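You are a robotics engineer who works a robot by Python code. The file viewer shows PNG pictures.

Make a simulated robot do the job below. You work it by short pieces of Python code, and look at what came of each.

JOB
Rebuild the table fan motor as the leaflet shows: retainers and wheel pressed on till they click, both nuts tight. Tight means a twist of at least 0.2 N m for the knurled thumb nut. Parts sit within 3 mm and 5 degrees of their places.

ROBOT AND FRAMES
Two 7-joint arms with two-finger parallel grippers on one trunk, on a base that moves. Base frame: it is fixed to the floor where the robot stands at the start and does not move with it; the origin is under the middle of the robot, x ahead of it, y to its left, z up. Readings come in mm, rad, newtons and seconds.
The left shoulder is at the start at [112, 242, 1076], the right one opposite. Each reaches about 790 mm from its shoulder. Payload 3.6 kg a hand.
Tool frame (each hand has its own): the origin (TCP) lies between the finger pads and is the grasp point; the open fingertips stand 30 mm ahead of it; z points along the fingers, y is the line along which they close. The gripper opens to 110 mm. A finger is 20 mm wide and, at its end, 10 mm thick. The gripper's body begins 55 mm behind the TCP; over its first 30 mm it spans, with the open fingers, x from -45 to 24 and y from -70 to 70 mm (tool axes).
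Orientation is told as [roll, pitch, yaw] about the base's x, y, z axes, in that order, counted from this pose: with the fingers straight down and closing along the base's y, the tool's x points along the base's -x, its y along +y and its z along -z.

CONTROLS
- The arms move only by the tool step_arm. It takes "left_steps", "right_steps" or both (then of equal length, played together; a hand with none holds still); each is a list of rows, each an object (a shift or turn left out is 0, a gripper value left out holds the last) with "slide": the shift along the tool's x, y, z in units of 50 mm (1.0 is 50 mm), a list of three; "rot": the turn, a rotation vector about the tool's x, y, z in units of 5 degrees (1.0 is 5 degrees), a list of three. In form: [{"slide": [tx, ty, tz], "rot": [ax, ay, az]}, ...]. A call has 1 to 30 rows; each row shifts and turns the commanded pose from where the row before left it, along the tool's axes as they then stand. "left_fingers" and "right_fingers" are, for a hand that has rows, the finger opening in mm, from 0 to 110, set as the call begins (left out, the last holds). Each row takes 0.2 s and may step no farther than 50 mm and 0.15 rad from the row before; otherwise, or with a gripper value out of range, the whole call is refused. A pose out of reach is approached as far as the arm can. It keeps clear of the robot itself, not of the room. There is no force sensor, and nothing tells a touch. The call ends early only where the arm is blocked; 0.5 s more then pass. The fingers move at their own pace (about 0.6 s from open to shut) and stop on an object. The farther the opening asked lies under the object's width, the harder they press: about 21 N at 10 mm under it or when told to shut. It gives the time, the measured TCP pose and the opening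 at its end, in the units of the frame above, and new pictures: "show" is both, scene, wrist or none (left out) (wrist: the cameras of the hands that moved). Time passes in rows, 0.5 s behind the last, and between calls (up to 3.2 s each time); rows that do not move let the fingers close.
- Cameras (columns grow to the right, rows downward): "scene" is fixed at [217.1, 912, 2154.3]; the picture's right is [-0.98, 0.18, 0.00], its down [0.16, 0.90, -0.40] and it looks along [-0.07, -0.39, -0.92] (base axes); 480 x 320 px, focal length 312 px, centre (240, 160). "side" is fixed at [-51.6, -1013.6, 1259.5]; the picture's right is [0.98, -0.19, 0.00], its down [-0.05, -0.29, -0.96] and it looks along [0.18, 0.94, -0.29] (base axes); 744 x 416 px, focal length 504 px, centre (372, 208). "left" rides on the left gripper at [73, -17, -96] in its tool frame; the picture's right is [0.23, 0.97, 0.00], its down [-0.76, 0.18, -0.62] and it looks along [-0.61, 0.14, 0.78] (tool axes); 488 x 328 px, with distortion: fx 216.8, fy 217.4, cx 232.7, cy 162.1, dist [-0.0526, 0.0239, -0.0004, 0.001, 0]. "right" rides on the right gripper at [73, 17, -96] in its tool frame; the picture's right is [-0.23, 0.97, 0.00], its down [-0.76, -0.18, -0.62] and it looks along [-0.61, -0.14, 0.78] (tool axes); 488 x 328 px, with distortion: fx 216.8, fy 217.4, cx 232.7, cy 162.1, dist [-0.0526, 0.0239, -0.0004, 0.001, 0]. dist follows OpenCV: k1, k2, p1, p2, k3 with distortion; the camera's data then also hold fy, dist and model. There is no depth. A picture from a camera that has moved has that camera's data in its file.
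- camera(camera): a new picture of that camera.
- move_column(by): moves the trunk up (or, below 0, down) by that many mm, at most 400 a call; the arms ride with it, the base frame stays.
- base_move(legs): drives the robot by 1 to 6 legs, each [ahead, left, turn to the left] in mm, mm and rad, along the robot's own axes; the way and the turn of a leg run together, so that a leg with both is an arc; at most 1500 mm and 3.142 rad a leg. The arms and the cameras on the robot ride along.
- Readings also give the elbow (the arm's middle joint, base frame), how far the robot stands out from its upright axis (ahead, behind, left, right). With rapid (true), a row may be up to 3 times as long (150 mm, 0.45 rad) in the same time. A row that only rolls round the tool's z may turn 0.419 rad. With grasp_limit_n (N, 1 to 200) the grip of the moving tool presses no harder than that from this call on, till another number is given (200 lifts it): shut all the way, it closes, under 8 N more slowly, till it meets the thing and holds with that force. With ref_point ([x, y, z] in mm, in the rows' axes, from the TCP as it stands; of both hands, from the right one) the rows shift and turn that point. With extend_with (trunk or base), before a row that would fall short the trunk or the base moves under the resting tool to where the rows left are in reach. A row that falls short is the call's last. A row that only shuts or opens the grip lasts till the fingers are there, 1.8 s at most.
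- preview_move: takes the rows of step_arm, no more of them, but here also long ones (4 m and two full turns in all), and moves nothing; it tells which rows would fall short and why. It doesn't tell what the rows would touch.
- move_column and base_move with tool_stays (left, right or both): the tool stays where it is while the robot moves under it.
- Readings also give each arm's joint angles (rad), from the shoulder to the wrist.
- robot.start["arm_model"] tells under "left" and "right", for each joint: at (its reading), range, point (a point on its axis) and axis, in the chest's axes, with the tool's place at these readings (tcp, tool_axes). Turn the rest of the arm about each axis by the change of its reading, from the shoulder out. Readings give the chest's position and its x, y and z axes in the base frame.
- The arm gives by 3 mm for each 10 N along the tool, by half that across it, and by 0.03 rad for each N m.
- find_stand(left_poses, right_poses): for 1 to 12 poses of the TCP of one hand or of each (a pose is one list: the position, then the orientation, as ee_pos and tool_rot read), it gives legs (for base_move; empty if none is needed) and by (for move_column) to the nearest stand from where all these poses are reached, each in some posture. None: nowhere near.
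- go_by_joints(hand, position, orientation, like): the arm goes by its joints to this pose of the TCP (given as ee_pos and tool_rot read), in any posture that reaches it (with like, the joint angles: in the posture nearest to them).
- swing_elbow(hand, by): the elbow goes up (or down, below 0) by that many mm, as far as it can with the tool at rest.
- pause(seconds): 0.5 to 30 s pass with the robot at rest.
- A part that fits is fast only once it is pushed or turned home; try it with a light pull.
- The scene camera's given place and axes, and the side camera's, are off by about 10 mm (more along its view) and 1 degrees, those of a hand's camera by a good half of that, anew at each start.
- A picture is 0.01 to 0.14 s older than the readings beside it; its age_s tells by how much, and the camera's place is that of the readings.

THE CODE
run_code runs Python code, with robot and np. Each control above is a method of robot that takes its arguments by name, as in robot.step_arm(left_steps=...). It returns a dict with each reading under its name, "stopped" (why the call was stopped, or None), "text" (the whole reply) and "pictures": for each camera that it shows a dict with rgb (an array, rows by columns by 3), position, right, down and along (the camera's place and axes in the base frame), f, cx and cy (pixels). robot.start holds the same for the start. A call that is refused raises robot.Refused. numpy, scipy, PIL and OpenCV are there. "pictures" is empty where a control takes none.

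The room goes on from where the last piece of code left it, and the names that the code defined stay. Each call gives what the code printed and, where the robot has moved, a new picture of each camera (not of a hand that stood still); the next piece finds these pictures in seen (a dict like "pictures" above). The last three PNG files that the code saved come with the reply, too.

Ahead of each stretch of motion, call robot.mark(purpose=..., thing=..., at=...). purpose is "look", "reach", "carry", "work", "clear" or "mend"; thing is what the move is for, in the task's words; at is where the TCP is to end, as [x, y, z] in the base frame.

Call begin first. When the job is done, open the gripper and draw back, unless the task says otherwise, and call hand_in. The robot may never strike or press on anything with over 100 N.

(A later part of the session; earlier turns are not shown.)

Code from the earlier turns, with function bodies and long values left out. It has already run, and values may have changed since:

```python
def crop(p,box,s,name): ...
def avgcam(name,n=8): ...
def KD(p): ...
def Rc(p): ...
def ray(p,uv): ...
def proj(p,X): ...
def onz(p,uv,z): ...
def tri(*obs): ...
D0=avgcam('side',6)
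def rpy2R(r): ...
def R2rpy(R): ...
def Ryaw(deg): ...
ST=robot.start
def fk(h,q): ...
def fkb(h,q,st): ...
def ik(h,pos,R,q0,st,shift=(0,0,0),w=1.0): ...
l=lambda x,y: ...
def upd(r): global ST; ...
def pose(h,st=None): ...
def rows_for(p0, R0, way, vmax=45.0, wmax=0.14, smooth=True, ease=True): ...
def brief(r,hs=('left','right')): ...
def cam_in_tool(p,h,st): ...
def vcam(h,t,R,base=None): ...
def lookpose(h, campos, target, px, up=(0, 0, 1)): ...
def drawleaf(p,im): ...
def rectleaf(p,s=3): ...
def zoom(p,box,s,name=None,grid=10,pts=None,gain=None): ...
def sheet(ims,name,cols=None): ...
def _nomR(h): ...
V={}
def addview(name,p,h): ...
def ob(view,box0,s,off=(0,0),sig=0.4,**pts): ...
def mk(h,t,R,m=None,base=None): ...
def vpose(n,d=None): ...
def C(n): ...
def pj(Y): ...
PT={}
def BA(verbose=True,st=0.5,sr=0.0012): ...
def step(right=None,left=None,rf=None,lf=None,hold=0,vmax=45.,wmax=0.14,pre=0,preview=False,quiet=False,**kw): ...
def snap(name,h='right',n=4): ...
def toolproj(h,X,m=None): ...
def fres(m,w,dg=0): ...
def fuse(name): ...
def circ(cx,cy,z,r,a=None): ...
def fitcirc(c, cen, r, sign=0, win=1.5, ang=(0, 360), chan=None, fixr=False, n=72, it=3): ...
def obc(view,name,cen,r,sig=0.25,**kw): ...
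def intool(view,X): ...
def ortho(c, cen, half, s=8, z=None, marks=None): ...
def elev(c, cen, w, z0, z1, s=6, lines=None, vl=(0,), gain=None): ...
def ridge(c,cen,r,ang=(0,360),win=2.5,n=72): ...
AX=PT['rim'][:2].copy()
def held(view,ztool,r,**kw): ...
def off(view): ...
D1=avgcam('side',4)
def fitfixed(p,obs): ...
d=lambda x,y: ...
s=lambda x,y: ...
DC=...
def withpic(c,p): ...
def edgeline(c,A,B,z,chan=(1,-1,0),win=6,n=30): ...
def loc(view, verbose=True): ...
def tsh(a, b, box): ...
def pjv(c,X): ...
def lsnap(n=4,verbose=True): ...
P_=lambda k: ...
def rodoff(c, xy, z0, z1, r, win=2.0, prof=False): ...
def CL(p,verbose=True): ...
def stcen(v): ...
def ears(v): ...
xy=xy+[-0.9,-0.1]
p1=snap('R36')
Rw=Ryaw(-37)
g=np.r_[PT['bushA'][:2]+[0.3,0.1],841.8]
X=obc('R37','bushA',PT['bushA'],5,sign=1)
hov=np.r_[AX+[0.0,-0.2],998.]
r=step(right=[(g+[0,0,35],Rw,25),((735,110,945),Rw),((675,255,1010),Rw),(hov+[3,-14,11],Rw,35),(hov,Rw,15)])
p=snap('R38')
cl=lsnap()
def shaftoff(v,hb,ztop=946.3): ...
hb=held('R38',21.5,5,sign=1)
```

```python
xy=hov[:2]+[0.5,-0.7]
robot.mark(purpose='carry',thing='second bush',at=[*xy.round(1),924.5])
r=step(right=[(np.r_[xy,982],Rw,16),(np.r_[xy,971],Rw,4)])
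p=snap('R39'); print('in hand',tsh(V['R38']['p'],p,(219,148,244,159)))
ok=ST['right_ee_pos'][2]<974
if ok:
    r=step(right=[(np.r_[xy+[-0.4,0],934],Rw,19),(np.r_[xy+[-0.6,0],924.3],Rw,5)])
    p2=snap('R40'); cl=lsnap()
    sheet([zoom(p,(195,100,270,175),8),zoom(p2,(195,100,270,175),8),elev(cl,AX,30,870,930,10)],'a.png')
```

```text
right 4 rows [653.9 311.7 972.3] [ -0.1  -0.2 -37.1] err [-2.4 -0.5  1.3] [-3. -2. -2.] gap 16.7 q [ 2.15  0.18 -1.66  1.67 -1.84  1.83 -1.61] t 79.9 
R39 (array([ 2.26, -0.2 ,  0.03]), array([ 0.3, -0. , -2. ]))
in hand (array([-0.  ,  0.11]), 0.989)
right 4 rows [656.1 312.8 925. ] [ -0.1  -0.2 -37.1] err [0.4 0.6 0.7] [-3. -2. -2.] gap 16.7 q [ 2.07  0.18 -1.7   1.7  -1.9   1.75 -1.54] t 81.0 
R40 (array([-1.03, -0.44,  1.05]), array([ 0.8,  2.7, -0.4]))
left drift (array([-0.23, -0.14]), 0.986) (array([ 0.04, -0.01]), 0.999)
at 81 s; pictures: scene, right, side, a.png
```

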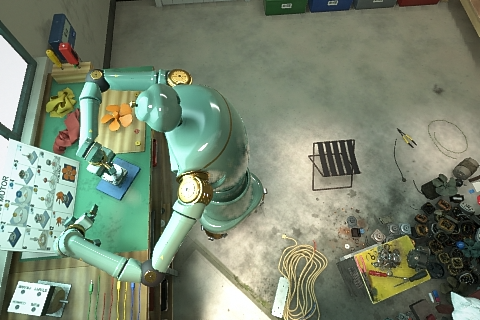

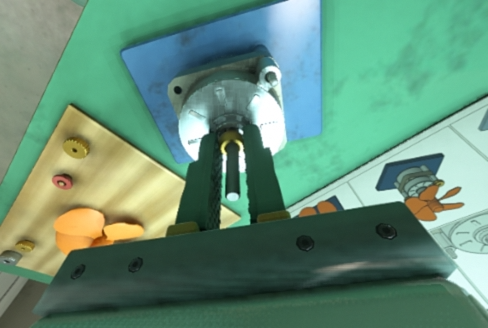

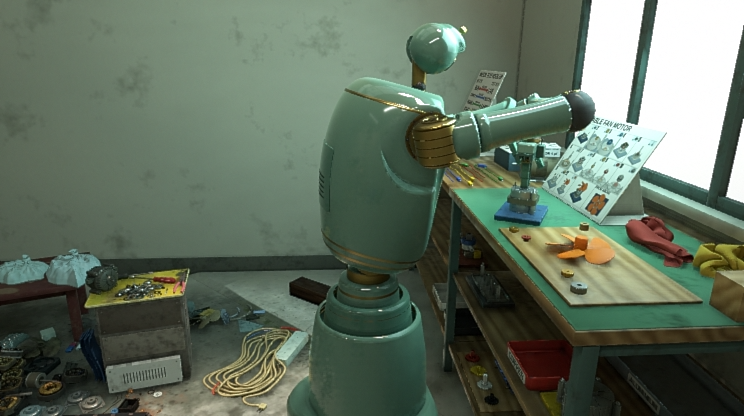

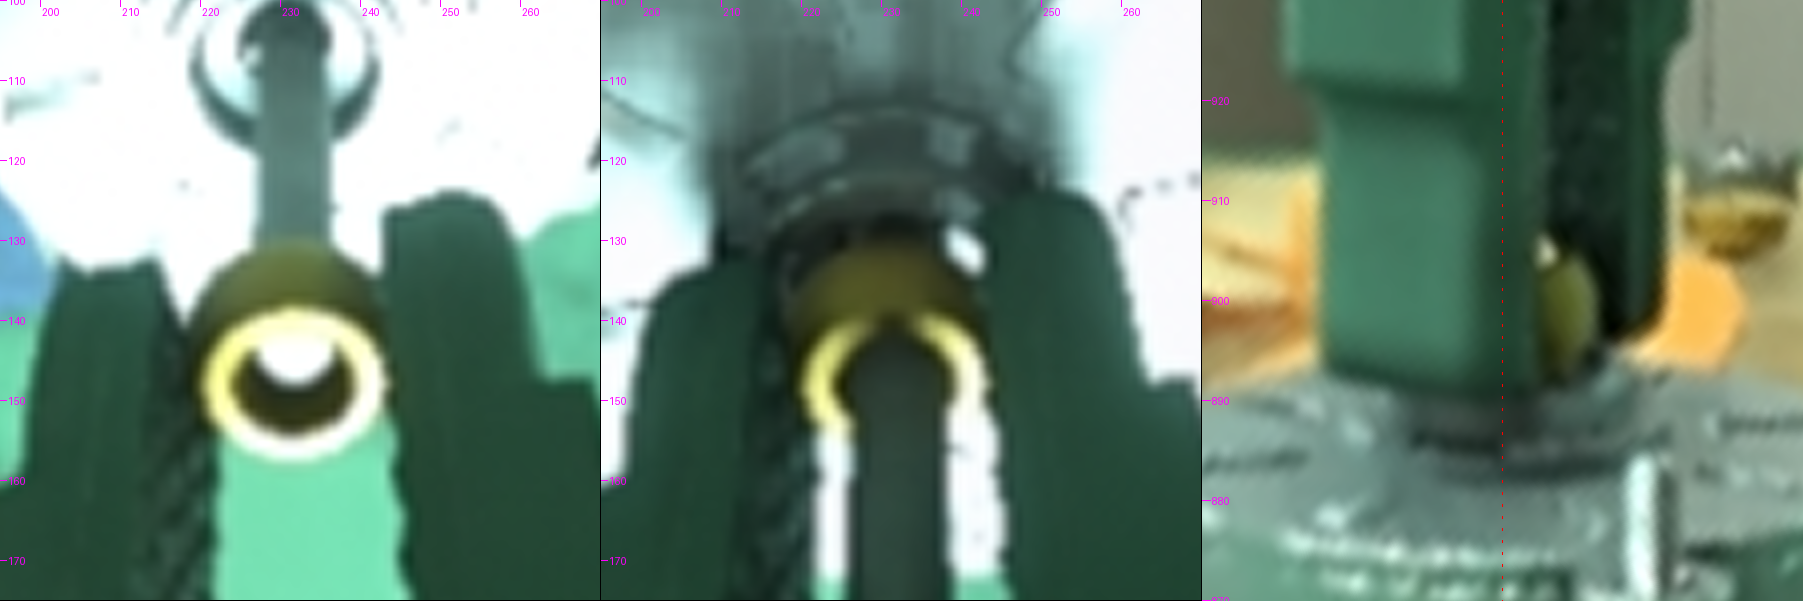

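```python
xy=xy+[-0.6,0]
robot.mark(purpose='clear',thing='second bush',at=[*AX.round(),990])
r=step(right=[(np.r_[xy,924.4],Rw,0.1),(np.r_[xy,940],Rw,16),(np.r_[xy,990],Rw,25)],rf=34)
cl=lsnap()
hov=np.r_[PT['redpeg'][:2]+[0,-0.3],880.]
robot.mark(purpose='reach',thing='red washer',at=hov.round(1).tolist())
r=step(right=[((632,260,988),Rw),((562,104,915),Rw),(hov+[0,0,15],Rw,35),(hov,Rw,20)],rf=38)
p=snap('R41'); fuse('R41')
sheet([elev(cl,AX,45,860,960,8),elev(cl,PT['redpeg'],25,800,845,14),elev(withpic(DC,D1),PT['redpeg'],25,800,845,14)],'a.png')
sheet([zoom(p,(180,80,290,170),8,pts=pjv(C('R41'),PT['redpeg'])),ortho(C('R41'),np.r_[PT['redpeg'][:2],822],18,20,marks=[(*PT['redpeg'][:2],12)])],'b.png')
for v in('R1','R4','R5','R7','R9','R41'):
    print(v,[np.r_[fitcirc(C(v),np.r_[PT['redpeg'][:2],z],5,sign=1,chan=(1,-1,0),win=1.5)[0][:2]].round(2) for z in(821,823)])
```

```text
right 4 rows [655.  312.9 990.5] [ -0.1  -0.1 -37.1] err [-0.7  0.7  0.5] [-1. -0. -2.] gap 33.8 q [ 2.19  0.18 -1.65  1.65 -1.81  1.86 -1.63] t 82.4 
left drift (array([ 0.03, -0.04]), 0.989) (array([ 0.21, -0.08]), 0.997)
right 7 rows [553.8  90.2 880.8] [ -0.1  -0.1 -37.1] err [-1.3  1.4  0.8] [-1. -0. -2.] gap 37.7 q [ 2.07  1.   -1.82  2.46 -2.07  1.73 -1.57] t 84.3 
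R41 (array([ 0.18, -0.15,  0.15]), array([ 0.1,  1.6, -0.3]))
R1 [array([555.23,  88.57]), array([555.14,  89.17])]
R4 [array([554.3 ,  86.03]), array([554.89,  89.39])]
R5 [array([554.21,  85.36]), array([554.94,  89.26])]
R7 [array([554.11,  87.84]), array([556.14,  88.94])]
R9 [array([554.7,  85.9]), array([555.29,  89.33])]
R41 [array([554.68,  88.4 ]), array([554.01,  89.22])]
at 84 s; pictures: scene, right, side, b.png
```

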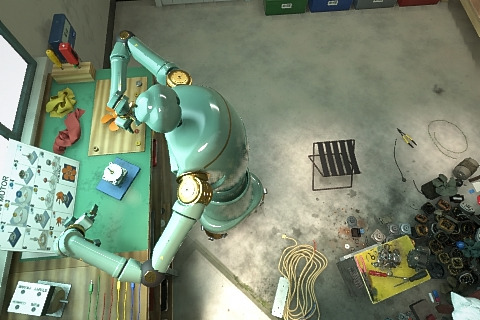

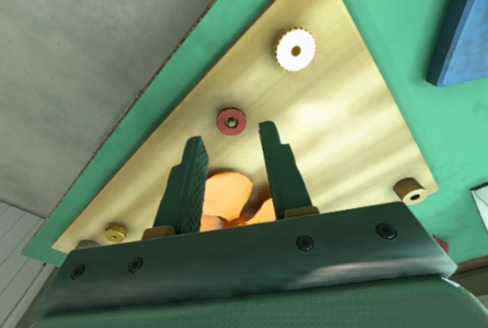

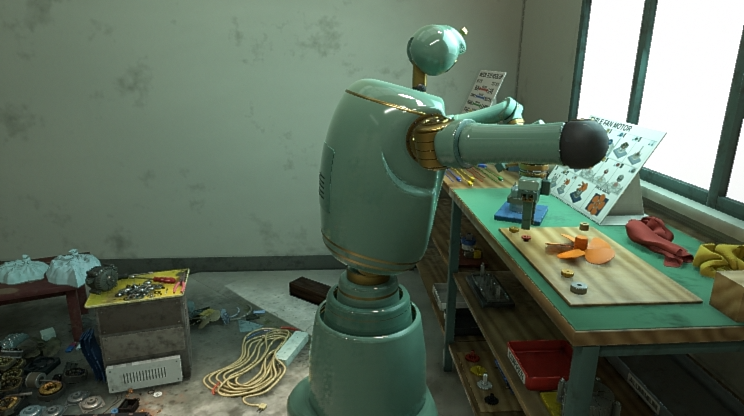

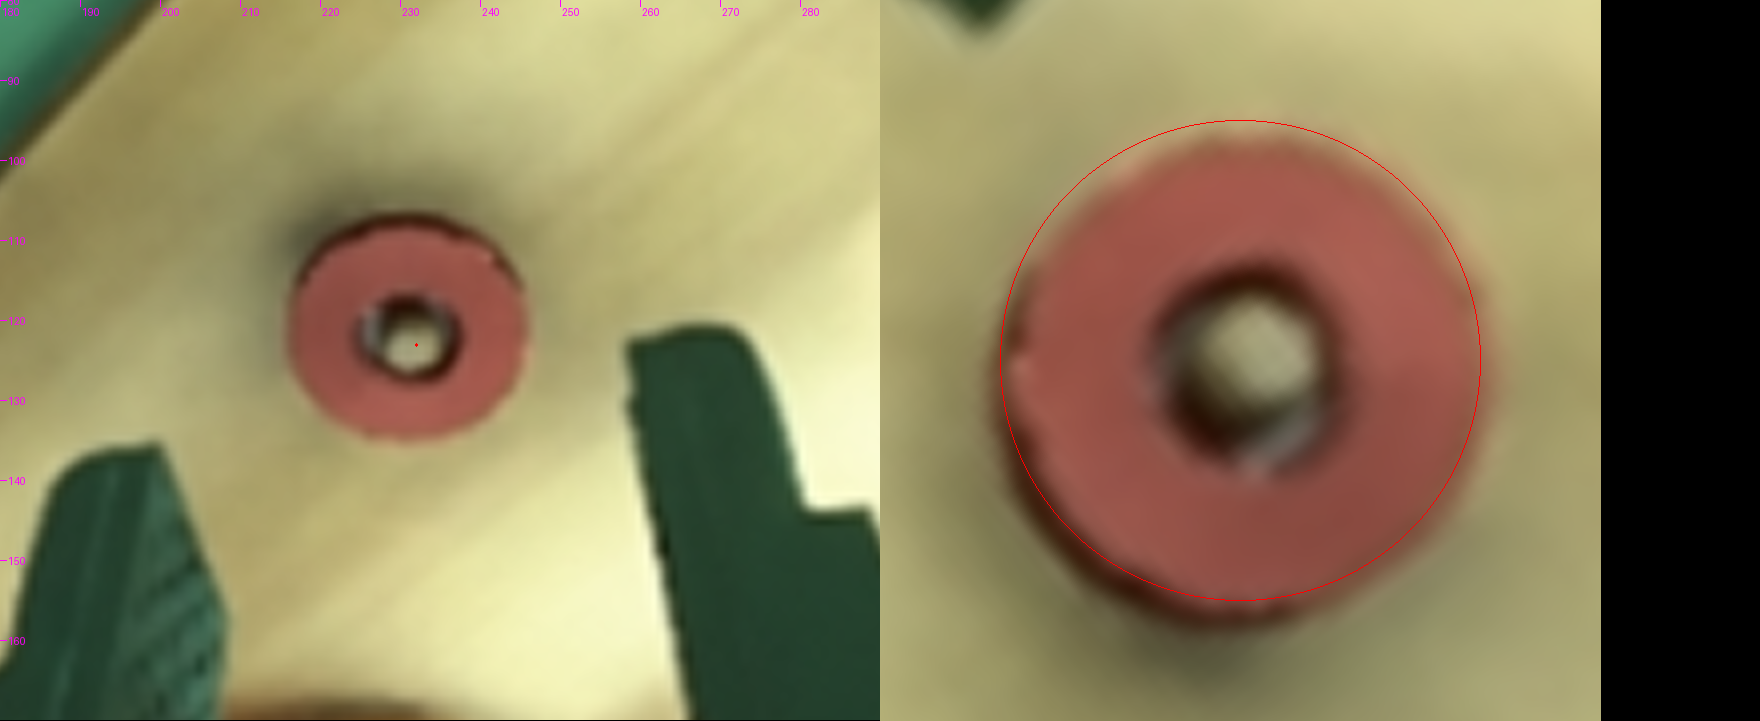

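```python
sheet([elev(cl,AX,40,860,955,8),elev(cl,PT['redpeg'],22,800,845,14)],'a.png')
X=fitcirc(C('R41'),np.r_[PT['redpeg'][:2]+[-0.6,0],822.7],11.8,sign=-1,chan=(1,-1,0),win=1.5,ang=(-150,70)); print(X,off('R41'))
```

```text
(array([554.10080383,  88.90274379, 822.7       ]), np.float64(11.844428139598092), np.float64(0.14888027010943977), np.float64(1.0)) [-0.78349767  0.91081764  0.58278791]
at 84 s; pictures: a.png
```

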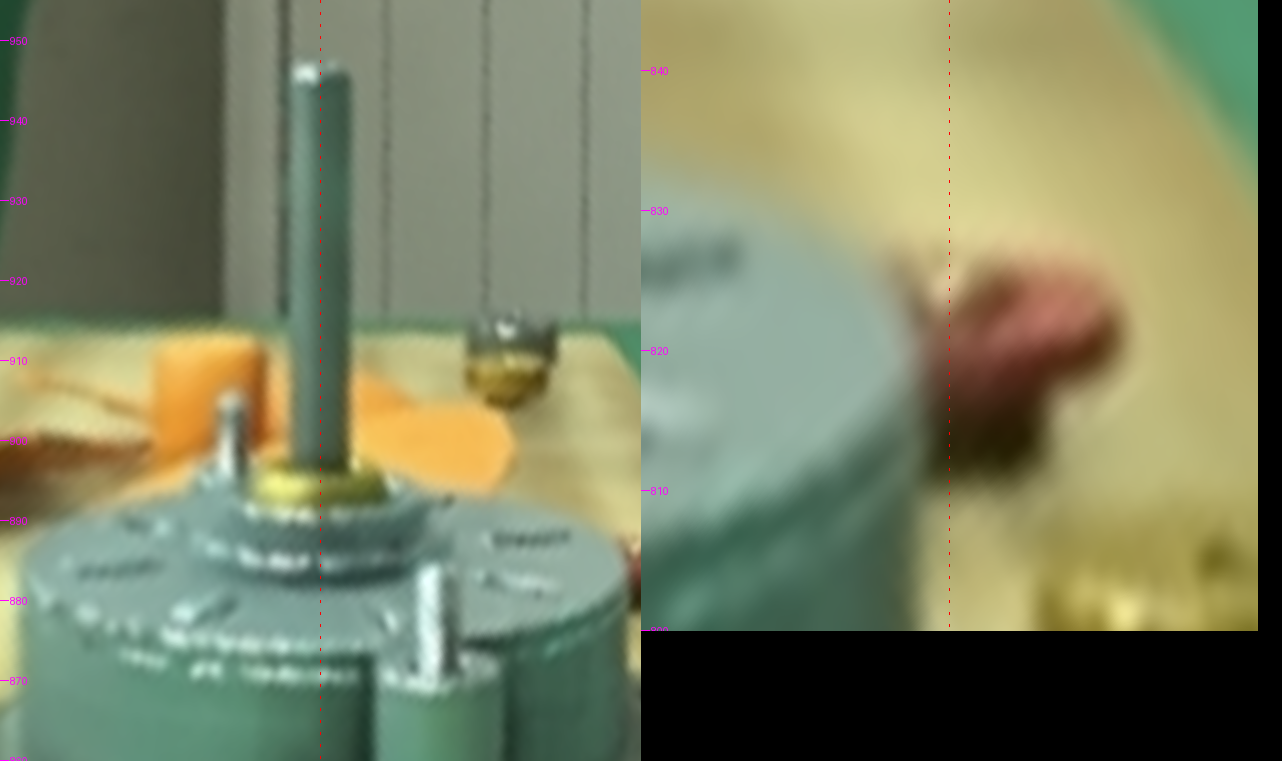

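```python
g=np.r_[X[0][:2]-off('R41')[:2],847.5]
robot.mark(purpose='reach',thing='red washer',at=g.round(1).tolist())
r=step(right=[(g+[0,0,11],Rw,22),(g,Rw,11)])
p=snap('R42'); fuse('R42')
X=fitcirc(C('R42'),X[0],11.8,sign=-1,chan=(1,-1,0),win=1.8,ang=(-150,70)); print(X,intool('R42',X[0]))
zoom(p,(180,100,290,190),8,'b.png')
```

```text
right 2 rows [553.6  89.1 848.5] [ -0.2  -0.1 -37.1] err [-1.3  1.1  1. ] [-3.  1. -2.] gap 37.7 q [ 1.99  0.99 -1.88  2.46 -2.16  1.67 -1.54] t 85.0 
R42 (array([ 1.45, -1.78,  1.07]), array([-0. ,  2.1, -3.2]))
(array([554.76988918,  89.39181295, 822.7       ]), np.float64(11.691312936513539), np.float64(0.17700040758226118), np.float64(1.0)) [ 0.55381275  1.21955581 25.82163314]
at 85 s; pictures: scene, right, side, b.png
```

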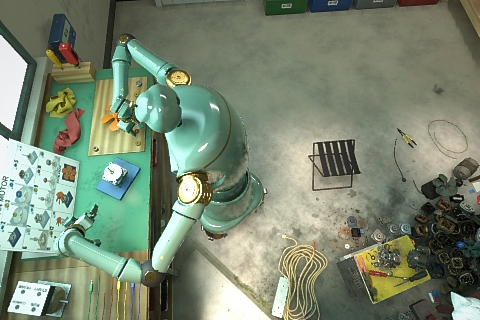

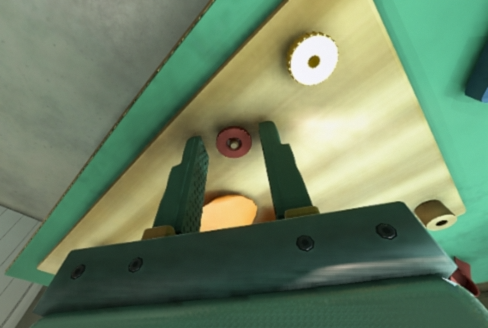

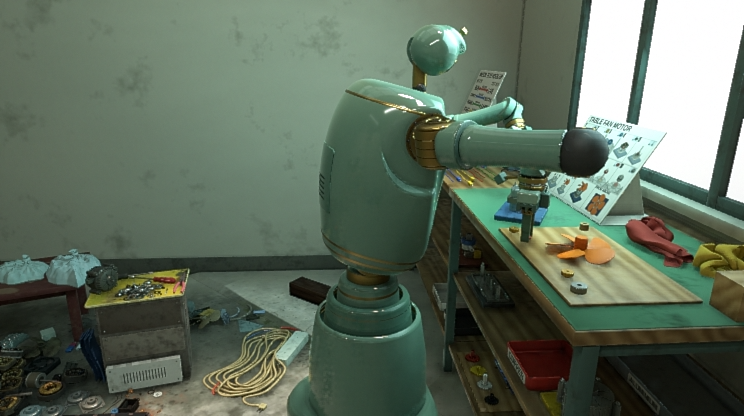

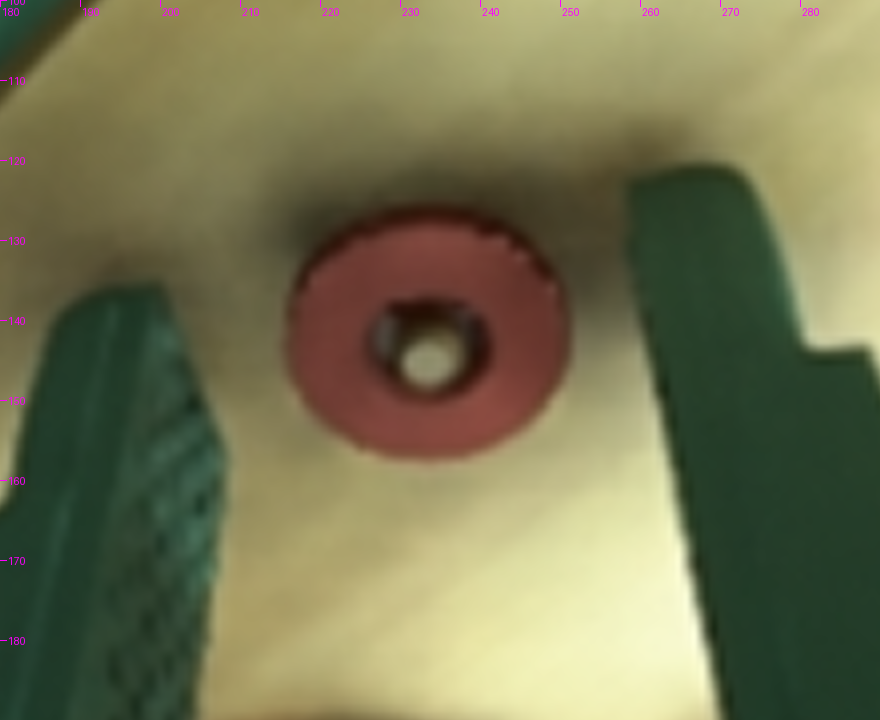

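```python
g=g+Rw@np.array([0.3,1.2,0.3])
r=step(right=[(g,Rw,5)],rf=0,hold=2)
assert 19<r['right_finger_gap']<26
hov=np.r_[AX+[0.4,-0.8],996.]
robot.mark(purpose='carry',thing='red washer',at=hov.round(1).tolist())
r=step(right=[(g+[0,0,12],Rw,12),(g+[0,0,45],Rw,30),((580,140,950),Rw),((638,268,1006),Rw),(hov+[-4,-12,10],Rw,35),(hov,Rw,15)])
p=snap('R43'); fuse('R43'); cl=lsnap()
hb=held('R43',25.5,5,sign=1,chan=(1,-1,0)); d_=shaftoff('R43',hb)
sheet([zoom(p,(195,90,270,175),11),elev(cl,AX,30,925,1000,12)],'a.png')
```

```text
right 3 rows [556.1  88.8 848.8] [ -0.2  -0.1 -37.1] err [ 0.7 -0.3  1.6] [-3.  1. -2.] gap 22.7 q [ 1.99  0.99 -1.88  2.45 -2.16  1.67 -1.54] t 85.6 
right 10 rows [656.1 311.7 997.1] [ -0.2  -0.1 -37.1] err [-0.1 -0.6  1.1] [-3.  1. -2.] gap 22.7 q [ 2.21  0.18 -1.63  1.64 -1.81  1.89 -1.66] t 88.1 
R43 (array([ 2.1 ,  0.54, -0.52]), array([-0.8,  2.7, -0.6]))
left drift (array([-0.08, -0.01]), 0.99) (array([ 0.13, -0.1 ]), 0.997)
held [ 1.04  0.12 25.5 ] r 4.3 e 0.17 1.0
shaft [655.43 313.48 946.3 ] r 2.53 e 0.19 part [656.03 312.75 971.06] part-shaft [ 0.6  -0.73]
at 88 s; pictures: scene, right, side, a.png
```

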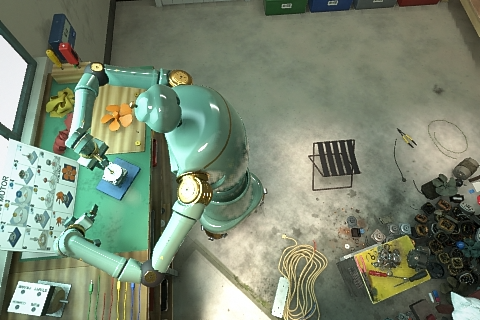

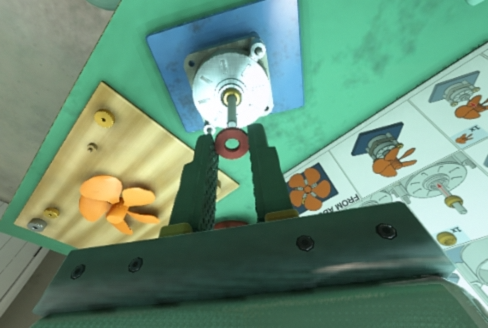

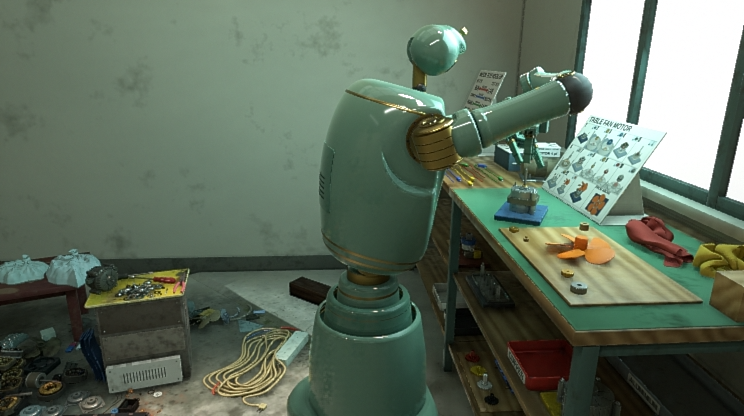

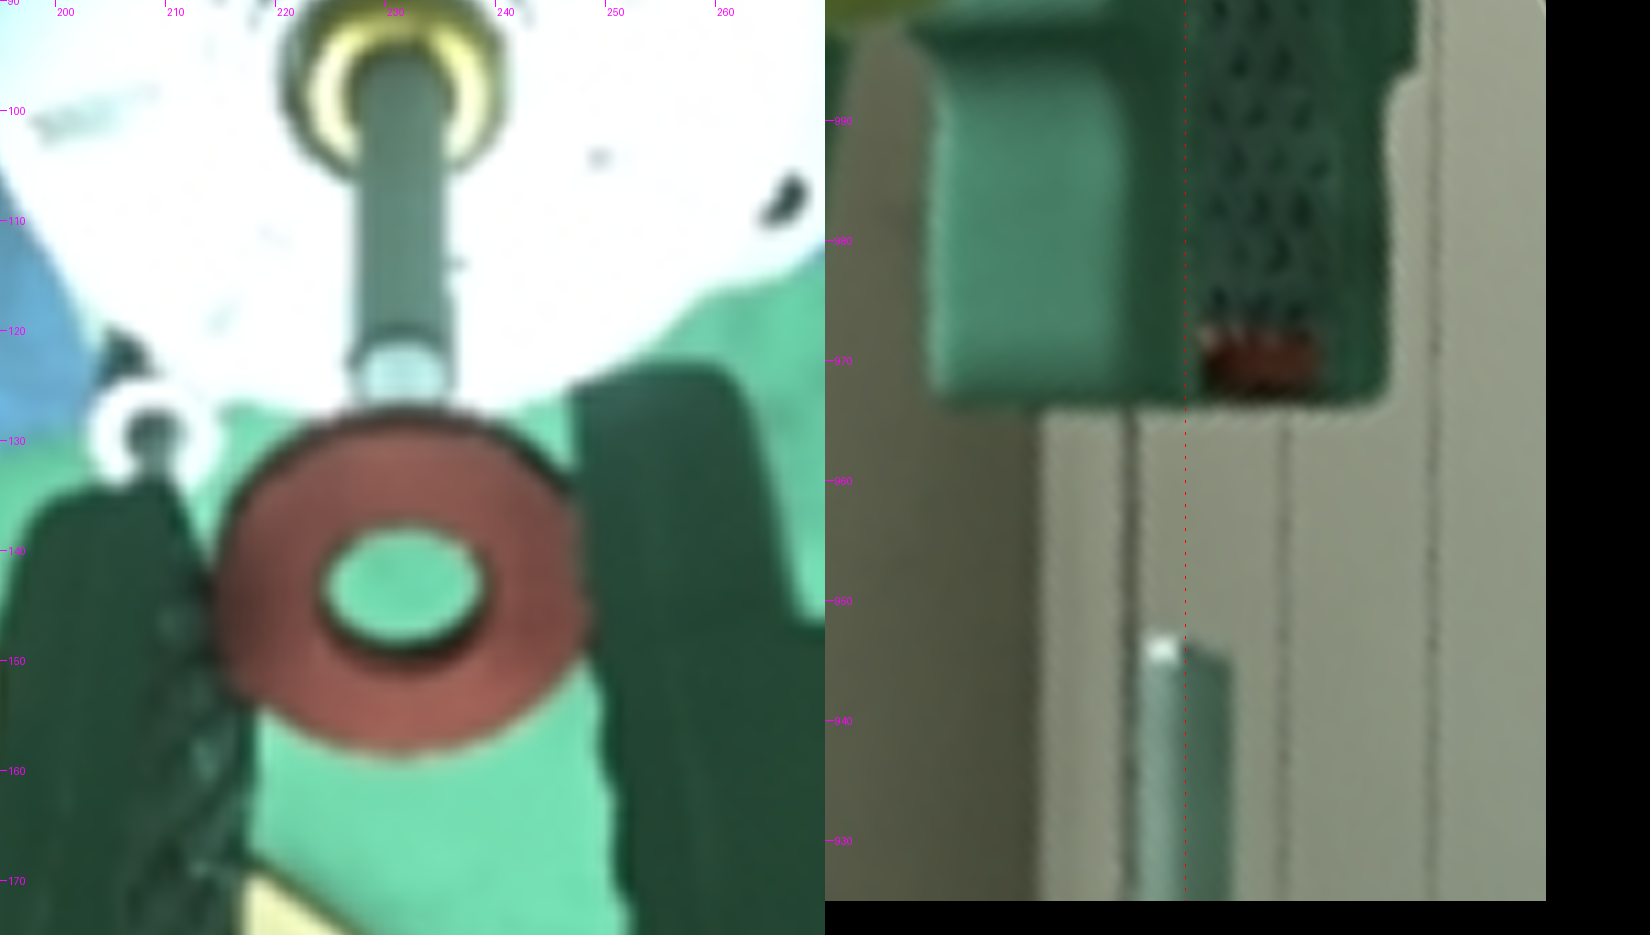

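```python
xy=hov[:2]+[-0.6,0.5]
robot.mark(purpose='carry',thing='red washer',at=[*xy.round(1),925])
r=step(right=[(np.r_[xy,979],Rw,17),(np.r_[xy,969],Rw,3.5)])
p=snap('R44'); sh=tsh(V['R43']['p'],p,(218,150,244,160)); print('in hand',sh)
zoom(p,(195,100,270,175),8,'a.png')
if ST['right_ee_pos'][2]<971.5 and np.abs(sh[0]).max()<0.8:
    r=step(right=[(np.r_[xy,934],Rw,18),(np.r_[xy,924.5],Rw,5)])
    p2=snap('R45'); cl=lsnap()
    sheet([zoom(p,(195,100,270,175),7),zoom(p2,(195,100,270,175),7),elev(cl,AX,28,875,930,9)],'a.png')
```

```text
right 4 rows [655.8 312.5 969.3] [ -0.2  -0.1 -37.1] err [ 0.2 -0.3  0.3] [-3.  1. -2.] gap 22.7 q [ 2.15  0.18 -1.66  1.67 -1.84  1.84 -1.61] t 89.4 
R44 (array([ 0.48, -0.31,  0.31]), array([-1.6,  2.6, -1.3]))
in hand (array([0.13, 0.89]), 0.89)
at 89 s; pictures: scene, right, side, a.png
```

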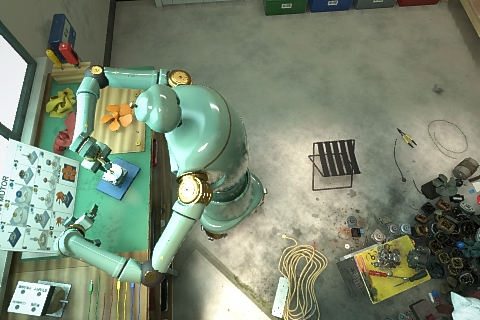

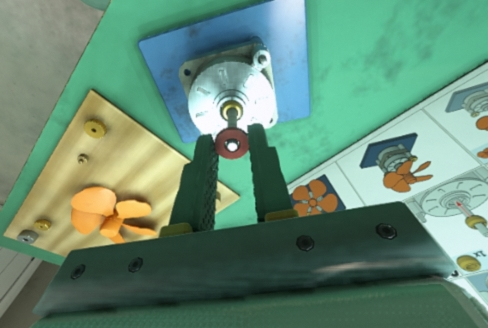

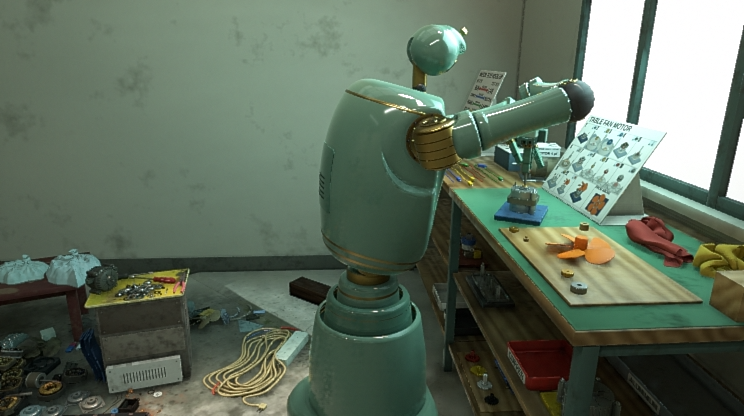

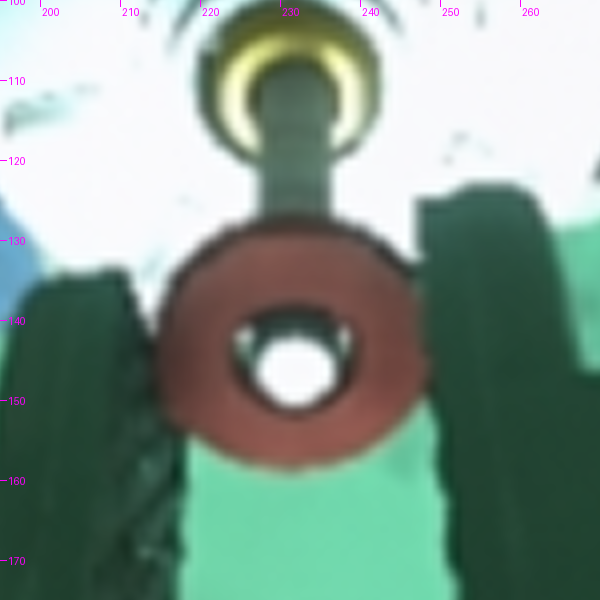

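```python
r=step(right=[(np.r_[xy,934],Rw,18),(np.r_[xy,924.5],Rw,5)])
p2=snap('R45')
assert ST['right_ee_pos'][2]<928
robot.mark(purpose='clear',thing='red washer',at=[*AX.round(),990])
r=step(right=[(np.r_[xy,924.8],Rw,0.3),(np.r_[xy,940],Rw,16),(np.r_[xy,990],Rw,25)],rf=46)
cl=lsnap()
Rg=Ryaw(-55); hov=np.r_[PT['grey'][:2]+[0.3,0],884.]
w=[((640,255,990),Rw),((535,-150,925),Ryaw(-53)),(hov+[0,4,17],Rg,35),(hov,Rg,20)]
step(right=w,preview=True)
robot.mark(purpose='reach',thing='grey retainer',at=hov.round(1).tolist())
r=step(right=w)
p=snap('R46'); fuse('R46')
sheet([zoom(p2,(195,100,270,175),8),elev(cl,AX,40,860,955,8)],'a.png')
sheet([zoom(p,(180,80,290,170),8,pts=pjv(C('R46'),PT['grey'])),elev(withpic(DC,D0),PT['grey'],25,795,840,14)],'b.png')
```

```text
right 4 rows [656.5 313.3 927. ] [ -0.1  -0.1 -37.1] err [0.9 0.5 2.5] [-1. -0. -2.] gap 22.7 q [ 2.07  0.18 -1.7   1.7  -1.89  1.76 -1.55] t 90.5 
R45 (array([-0.55, -1.33, -0.81]), array([-1.2,  1.6, -1. ]))
right 4 rows [656.  314.  990.4] [ -0.3   0.2 -37.2] err [0.4 1.2 0.4] [-2.  5. -3.] gap 46.0 q [ 2.2   0.18 -1.64  1.64 -1.81  1.87 -1.64] t 92.2 
left drift (array([-0.13, -0.  ]), 0.989) (array([0.06, 0.01]), 0.999)
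13 rows: every row is in reach
right 13 rows [ 523.3 -193.6  884.3] [  0.1  -0.1 -55. ] err [-1.4  0.6  0.3] [ 0. -2. -0.] gap 46.0 q [ 2.26  1.88 -1.88  2.16 -2.36  2.13 -2.62] t 95.2 
R46 (array([-0.99, -2.18, -0.2 ]), array([0.6, 1.5, 0.6]))
at 95 s; pictures: scene, right, side, a.png, b.png
```

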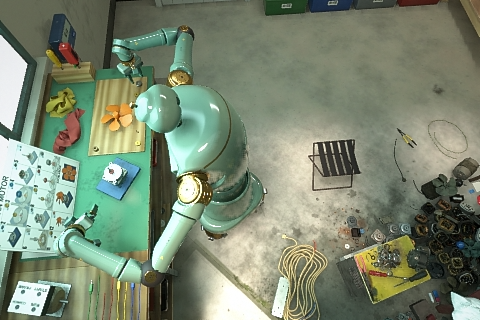

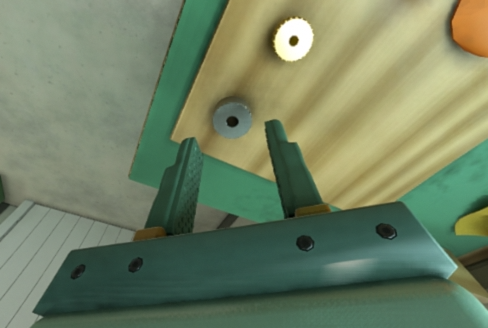

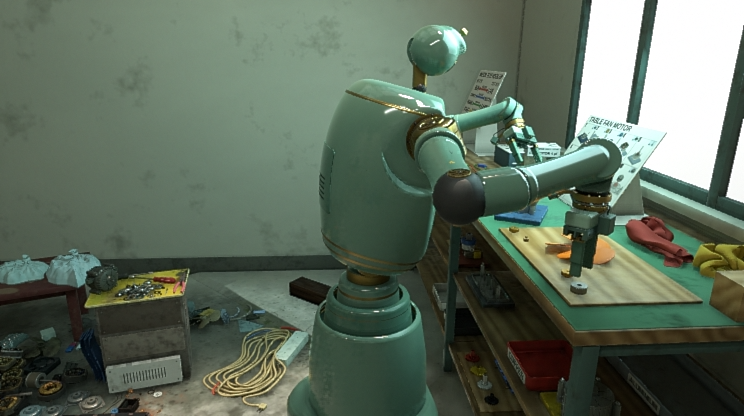

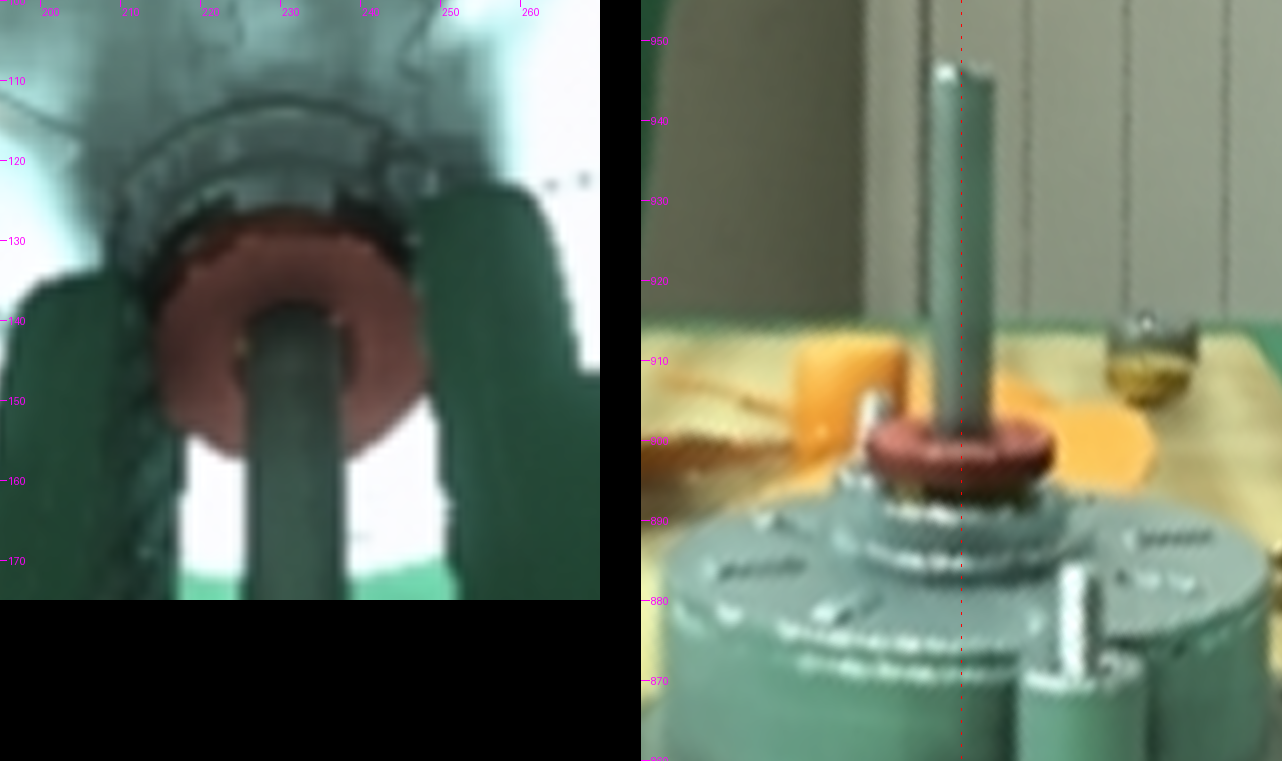

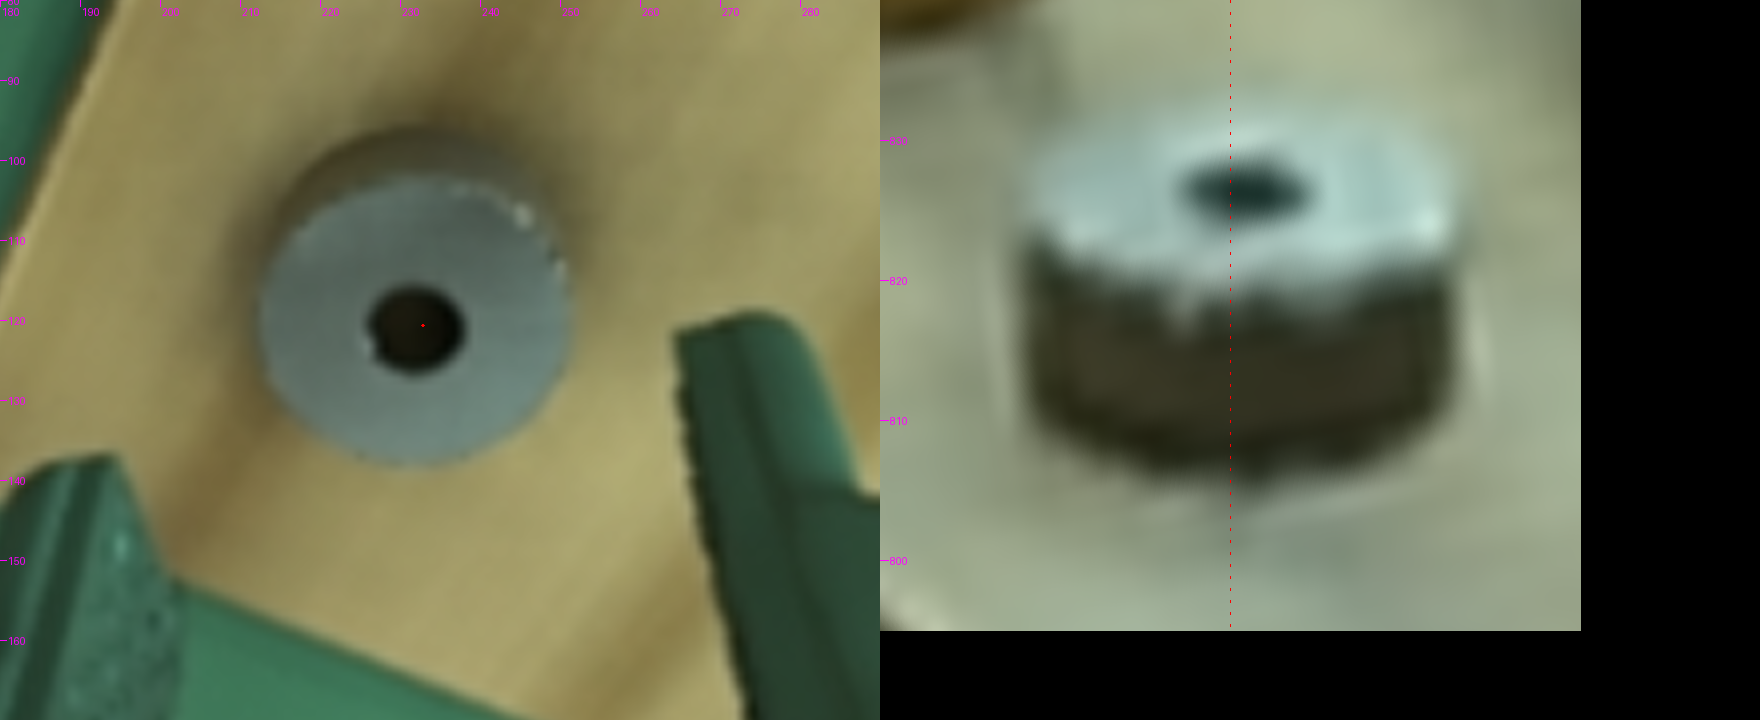

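```python
X=obc('R46','grey',PT['grey'],4.8,sign=1); print(off('R46'))
X1=obc('R46','nut1',PT['nut1'],2.8,sign=1,win=2)
g=np.r_[X[:2]-off('R46')[:2],844.8]
robot.mark(purpose='reach',thing='grey retainer',at=g.round(1).tolist())
r=step(right=[(g+[0,0,13],Rg,26),(g,Rg,13)])
p=snap('R47'); fuse('R47')
X=obc('R47','grey',X,4.8,sign=1,win=2); print(intool('R47',X))
zoom(p,(180,100,290,190),8,'b.png')
```

```text
R46 grey [ 523.87 -194.94  824.67] r 4.79 e 0.12 1.0
[-1.26016478 -0.33519489  0.13232523]
R46 nut1 [ 539.71 -127.29  823.57] r 2.97 e 0.07 1.0
right 3 rows [ 524.6 -195.2  845.4] [  0.   -0.1 -55. ] err [-0.5 -0.6  0.6] [-1. -1. -0.] gap 46.0 q [ 2.28  1.9  -2.02  2.15 -2.35  1.98 -2.55] t 96.0 
R47 (array([-0.25, -0.49, -0.84]), array([ 0.5, -0.4,  0.9]))
R47 grey [ 524.26 -193.89  824.67] r 4.74 e 0.12 1.0
[ 1.3070637   0.36946886 20.24909922]
at 96 s; pictures: scene, right, side, b.png
```

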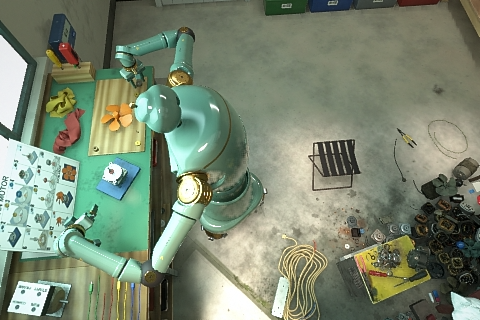

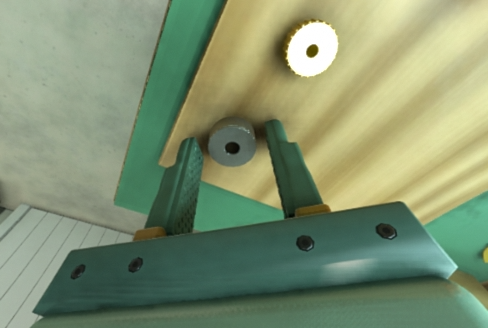

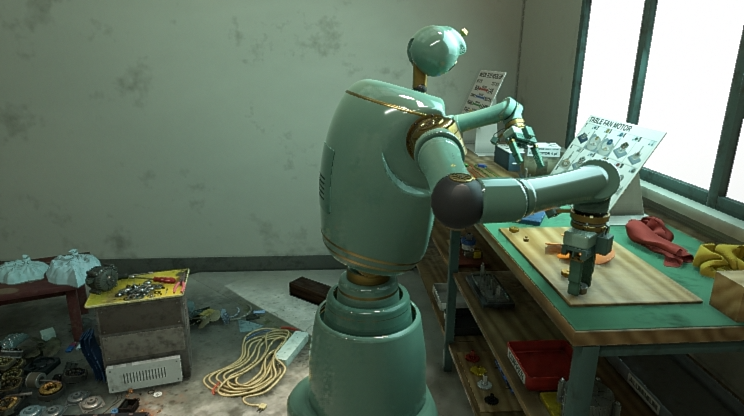

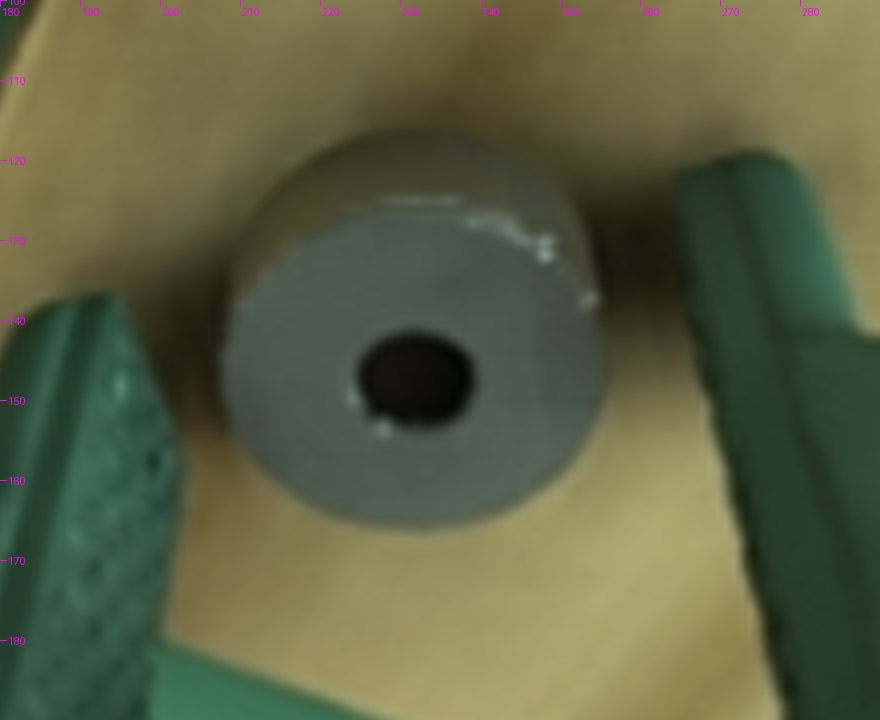

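```python
r=step(right=[],rf=0,hold=1)
assert 27<r['right_finger_gap']<34
hov=np.r_[AX-(Rw@np.array([1.3,0,0]))[:2]+[-0.1,-0.4],988.]
robot.mark(purpose='carry',thing='grey retainer',at=hov.round(1).tolist())
r=step(right=[(g+[0,0,35],Rg,25),((545,-130,935),Ryaw(-52)),((640,240,1003),Rw),(hov+[-3,-14,12],Rw,35),(hov,Rw,15)])
p=snap('R48'); fuse('R48'); cl=lsnap()
hb=held('R48',20.2,4.8,sign=1); t,R=vpose('R48'); print('cap',(t+R@hb).round(2),'shaft lateral',rodoff(C('R48'),(t+R@hb),903,915,3.9))
print('left shaft',rodoff(cl,AX,930,942,3.9,win=1.2))
sheet([zoom(p,(195,85,270,175),10),elev(cl,AX,30,925,1000,12)],'a.png')
```

```text
right 1 rows [ 525.  -195.3  845.2] [  0.   -0.1 -55. ] err [-0.1 -0.7  0.4] [-1. -1. -0.] gap 30.7 q [ 2.28  1.89 -2.02  2.15 -2.35  1.97 -2.55] t 97.1 
right 15 rows [655.4 312.3 987.9] [ -0.3  -0.1 -37.1] err [-1.3  0.4 -0.1] [-5.  1. -1.] gap 30.7 q [ 2.17  0.18 -1.65  1.65 -1.83  1.86 -1.64] t 100.5 
R48 (array([ 0.45, -1.06,  0.49]), array([-2.3,  0.5,  0.6]))
left drift (array([-0.24, -0.03]), 0.989) (array([0.02, 0.02]), 0.999)
held [ 9.30e-01 -2.00e-02  2.02e+01] r 5.15 e 0.09 1.0
cap [655.21 312.27 967.9 ] shaft lateral (np.float64(-0.45000000000002327), np.float64(3.8499999999999863), array([-0.77498073, -0.63198486,  0.        ]))
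left shaft (np.float64(0.12499999999997868), np.float64(4.024999999999986), array([-0.99122477,  0.13218717,  0.        ]))
at 101 s; pictures: scene, right, side, a.png
```

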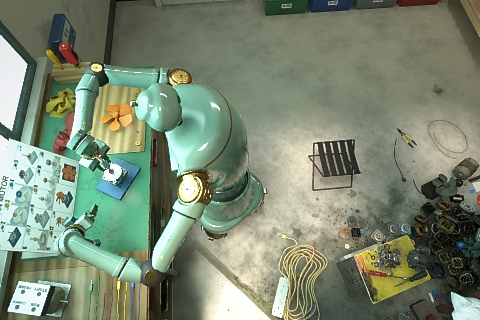

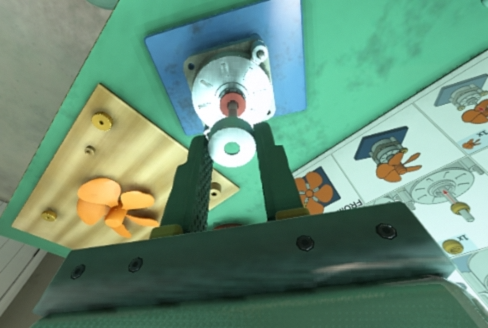

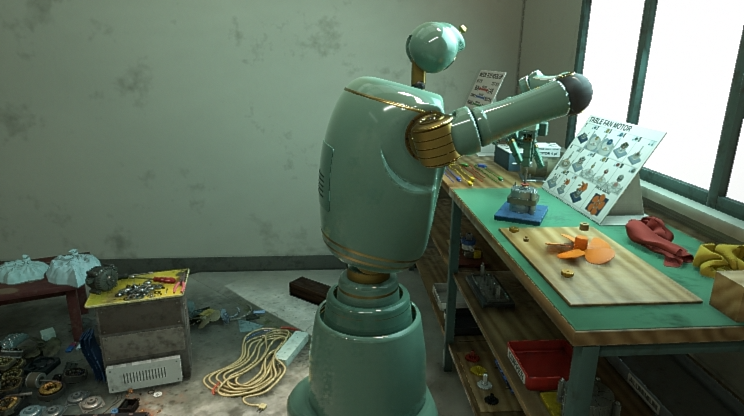

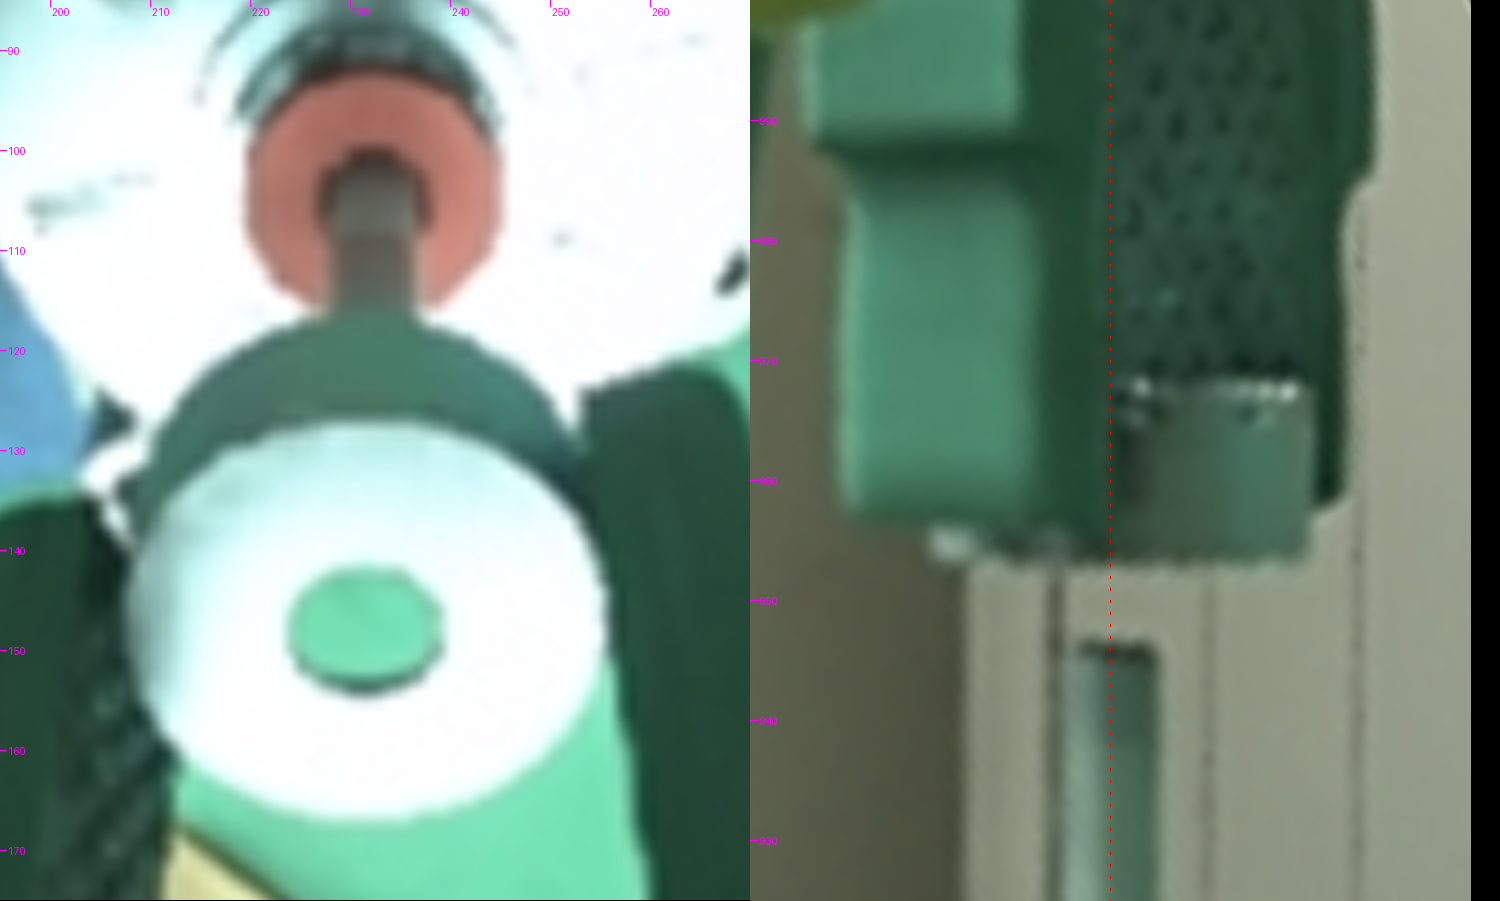

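```python
xy=hov[:2]+[0.6,-0.2]
robot.mark(purpose='carry',thing='grey retainer',at=[*xy.round(1),923])
r=step(right=[(np.r_[xy,973],Rw,15),(np.r_[xy,962],Rw,4)])
p=snap('R49')
if ST['right_ee_pos'][2]<965:
    r=step(right=[(np.r_[xy+[-0.3,0],936],Rw,13),(np.r_[xy+[-0.4,0],921.5],Rw,4)])
p2=snap('R50'); cl=lsnap(); CL50=cl
sheet([zoom(p,(195,100,270,175),7),zoom(p2,(195,100,270,175),7),elev(cl,AX,28,875,930,9)],'a.png')
```

```text
right 4 rows [656.9 313.2 960.8] [ -0.2  -0.1 -37.1] err [-0.4  1.5 -1.2] [-4.  0. -1.] gap 30.7 q [ 2.13  0.18 -1.67  1.67 -1.85  1.81 -1.6 ] t 101.8 
R49 (array([-0.85, -1.7 ,  0.94]), array([-3.1,  1.8, -1.6]))
right 6 rows [657.  313.4 924.6] [ -0.2  -0.2 -37.1] err [0.1 1.7 3.1] [-4. -1. -2.] gap 30.7 q [ 2.05  0.18 -1.71  1.69 -1.9   1.74 -1.55] t 103.3 
R50 (array([-1.28, -1.8 , -0.09]), array([1.8, 0.5, 1.5]))
left drift (array([ 0.13, -0.07]), 0.989) (array([ 0.42, -0.15]), 0.996)
at 103 s; pictures: scene, right, side, a.png
```

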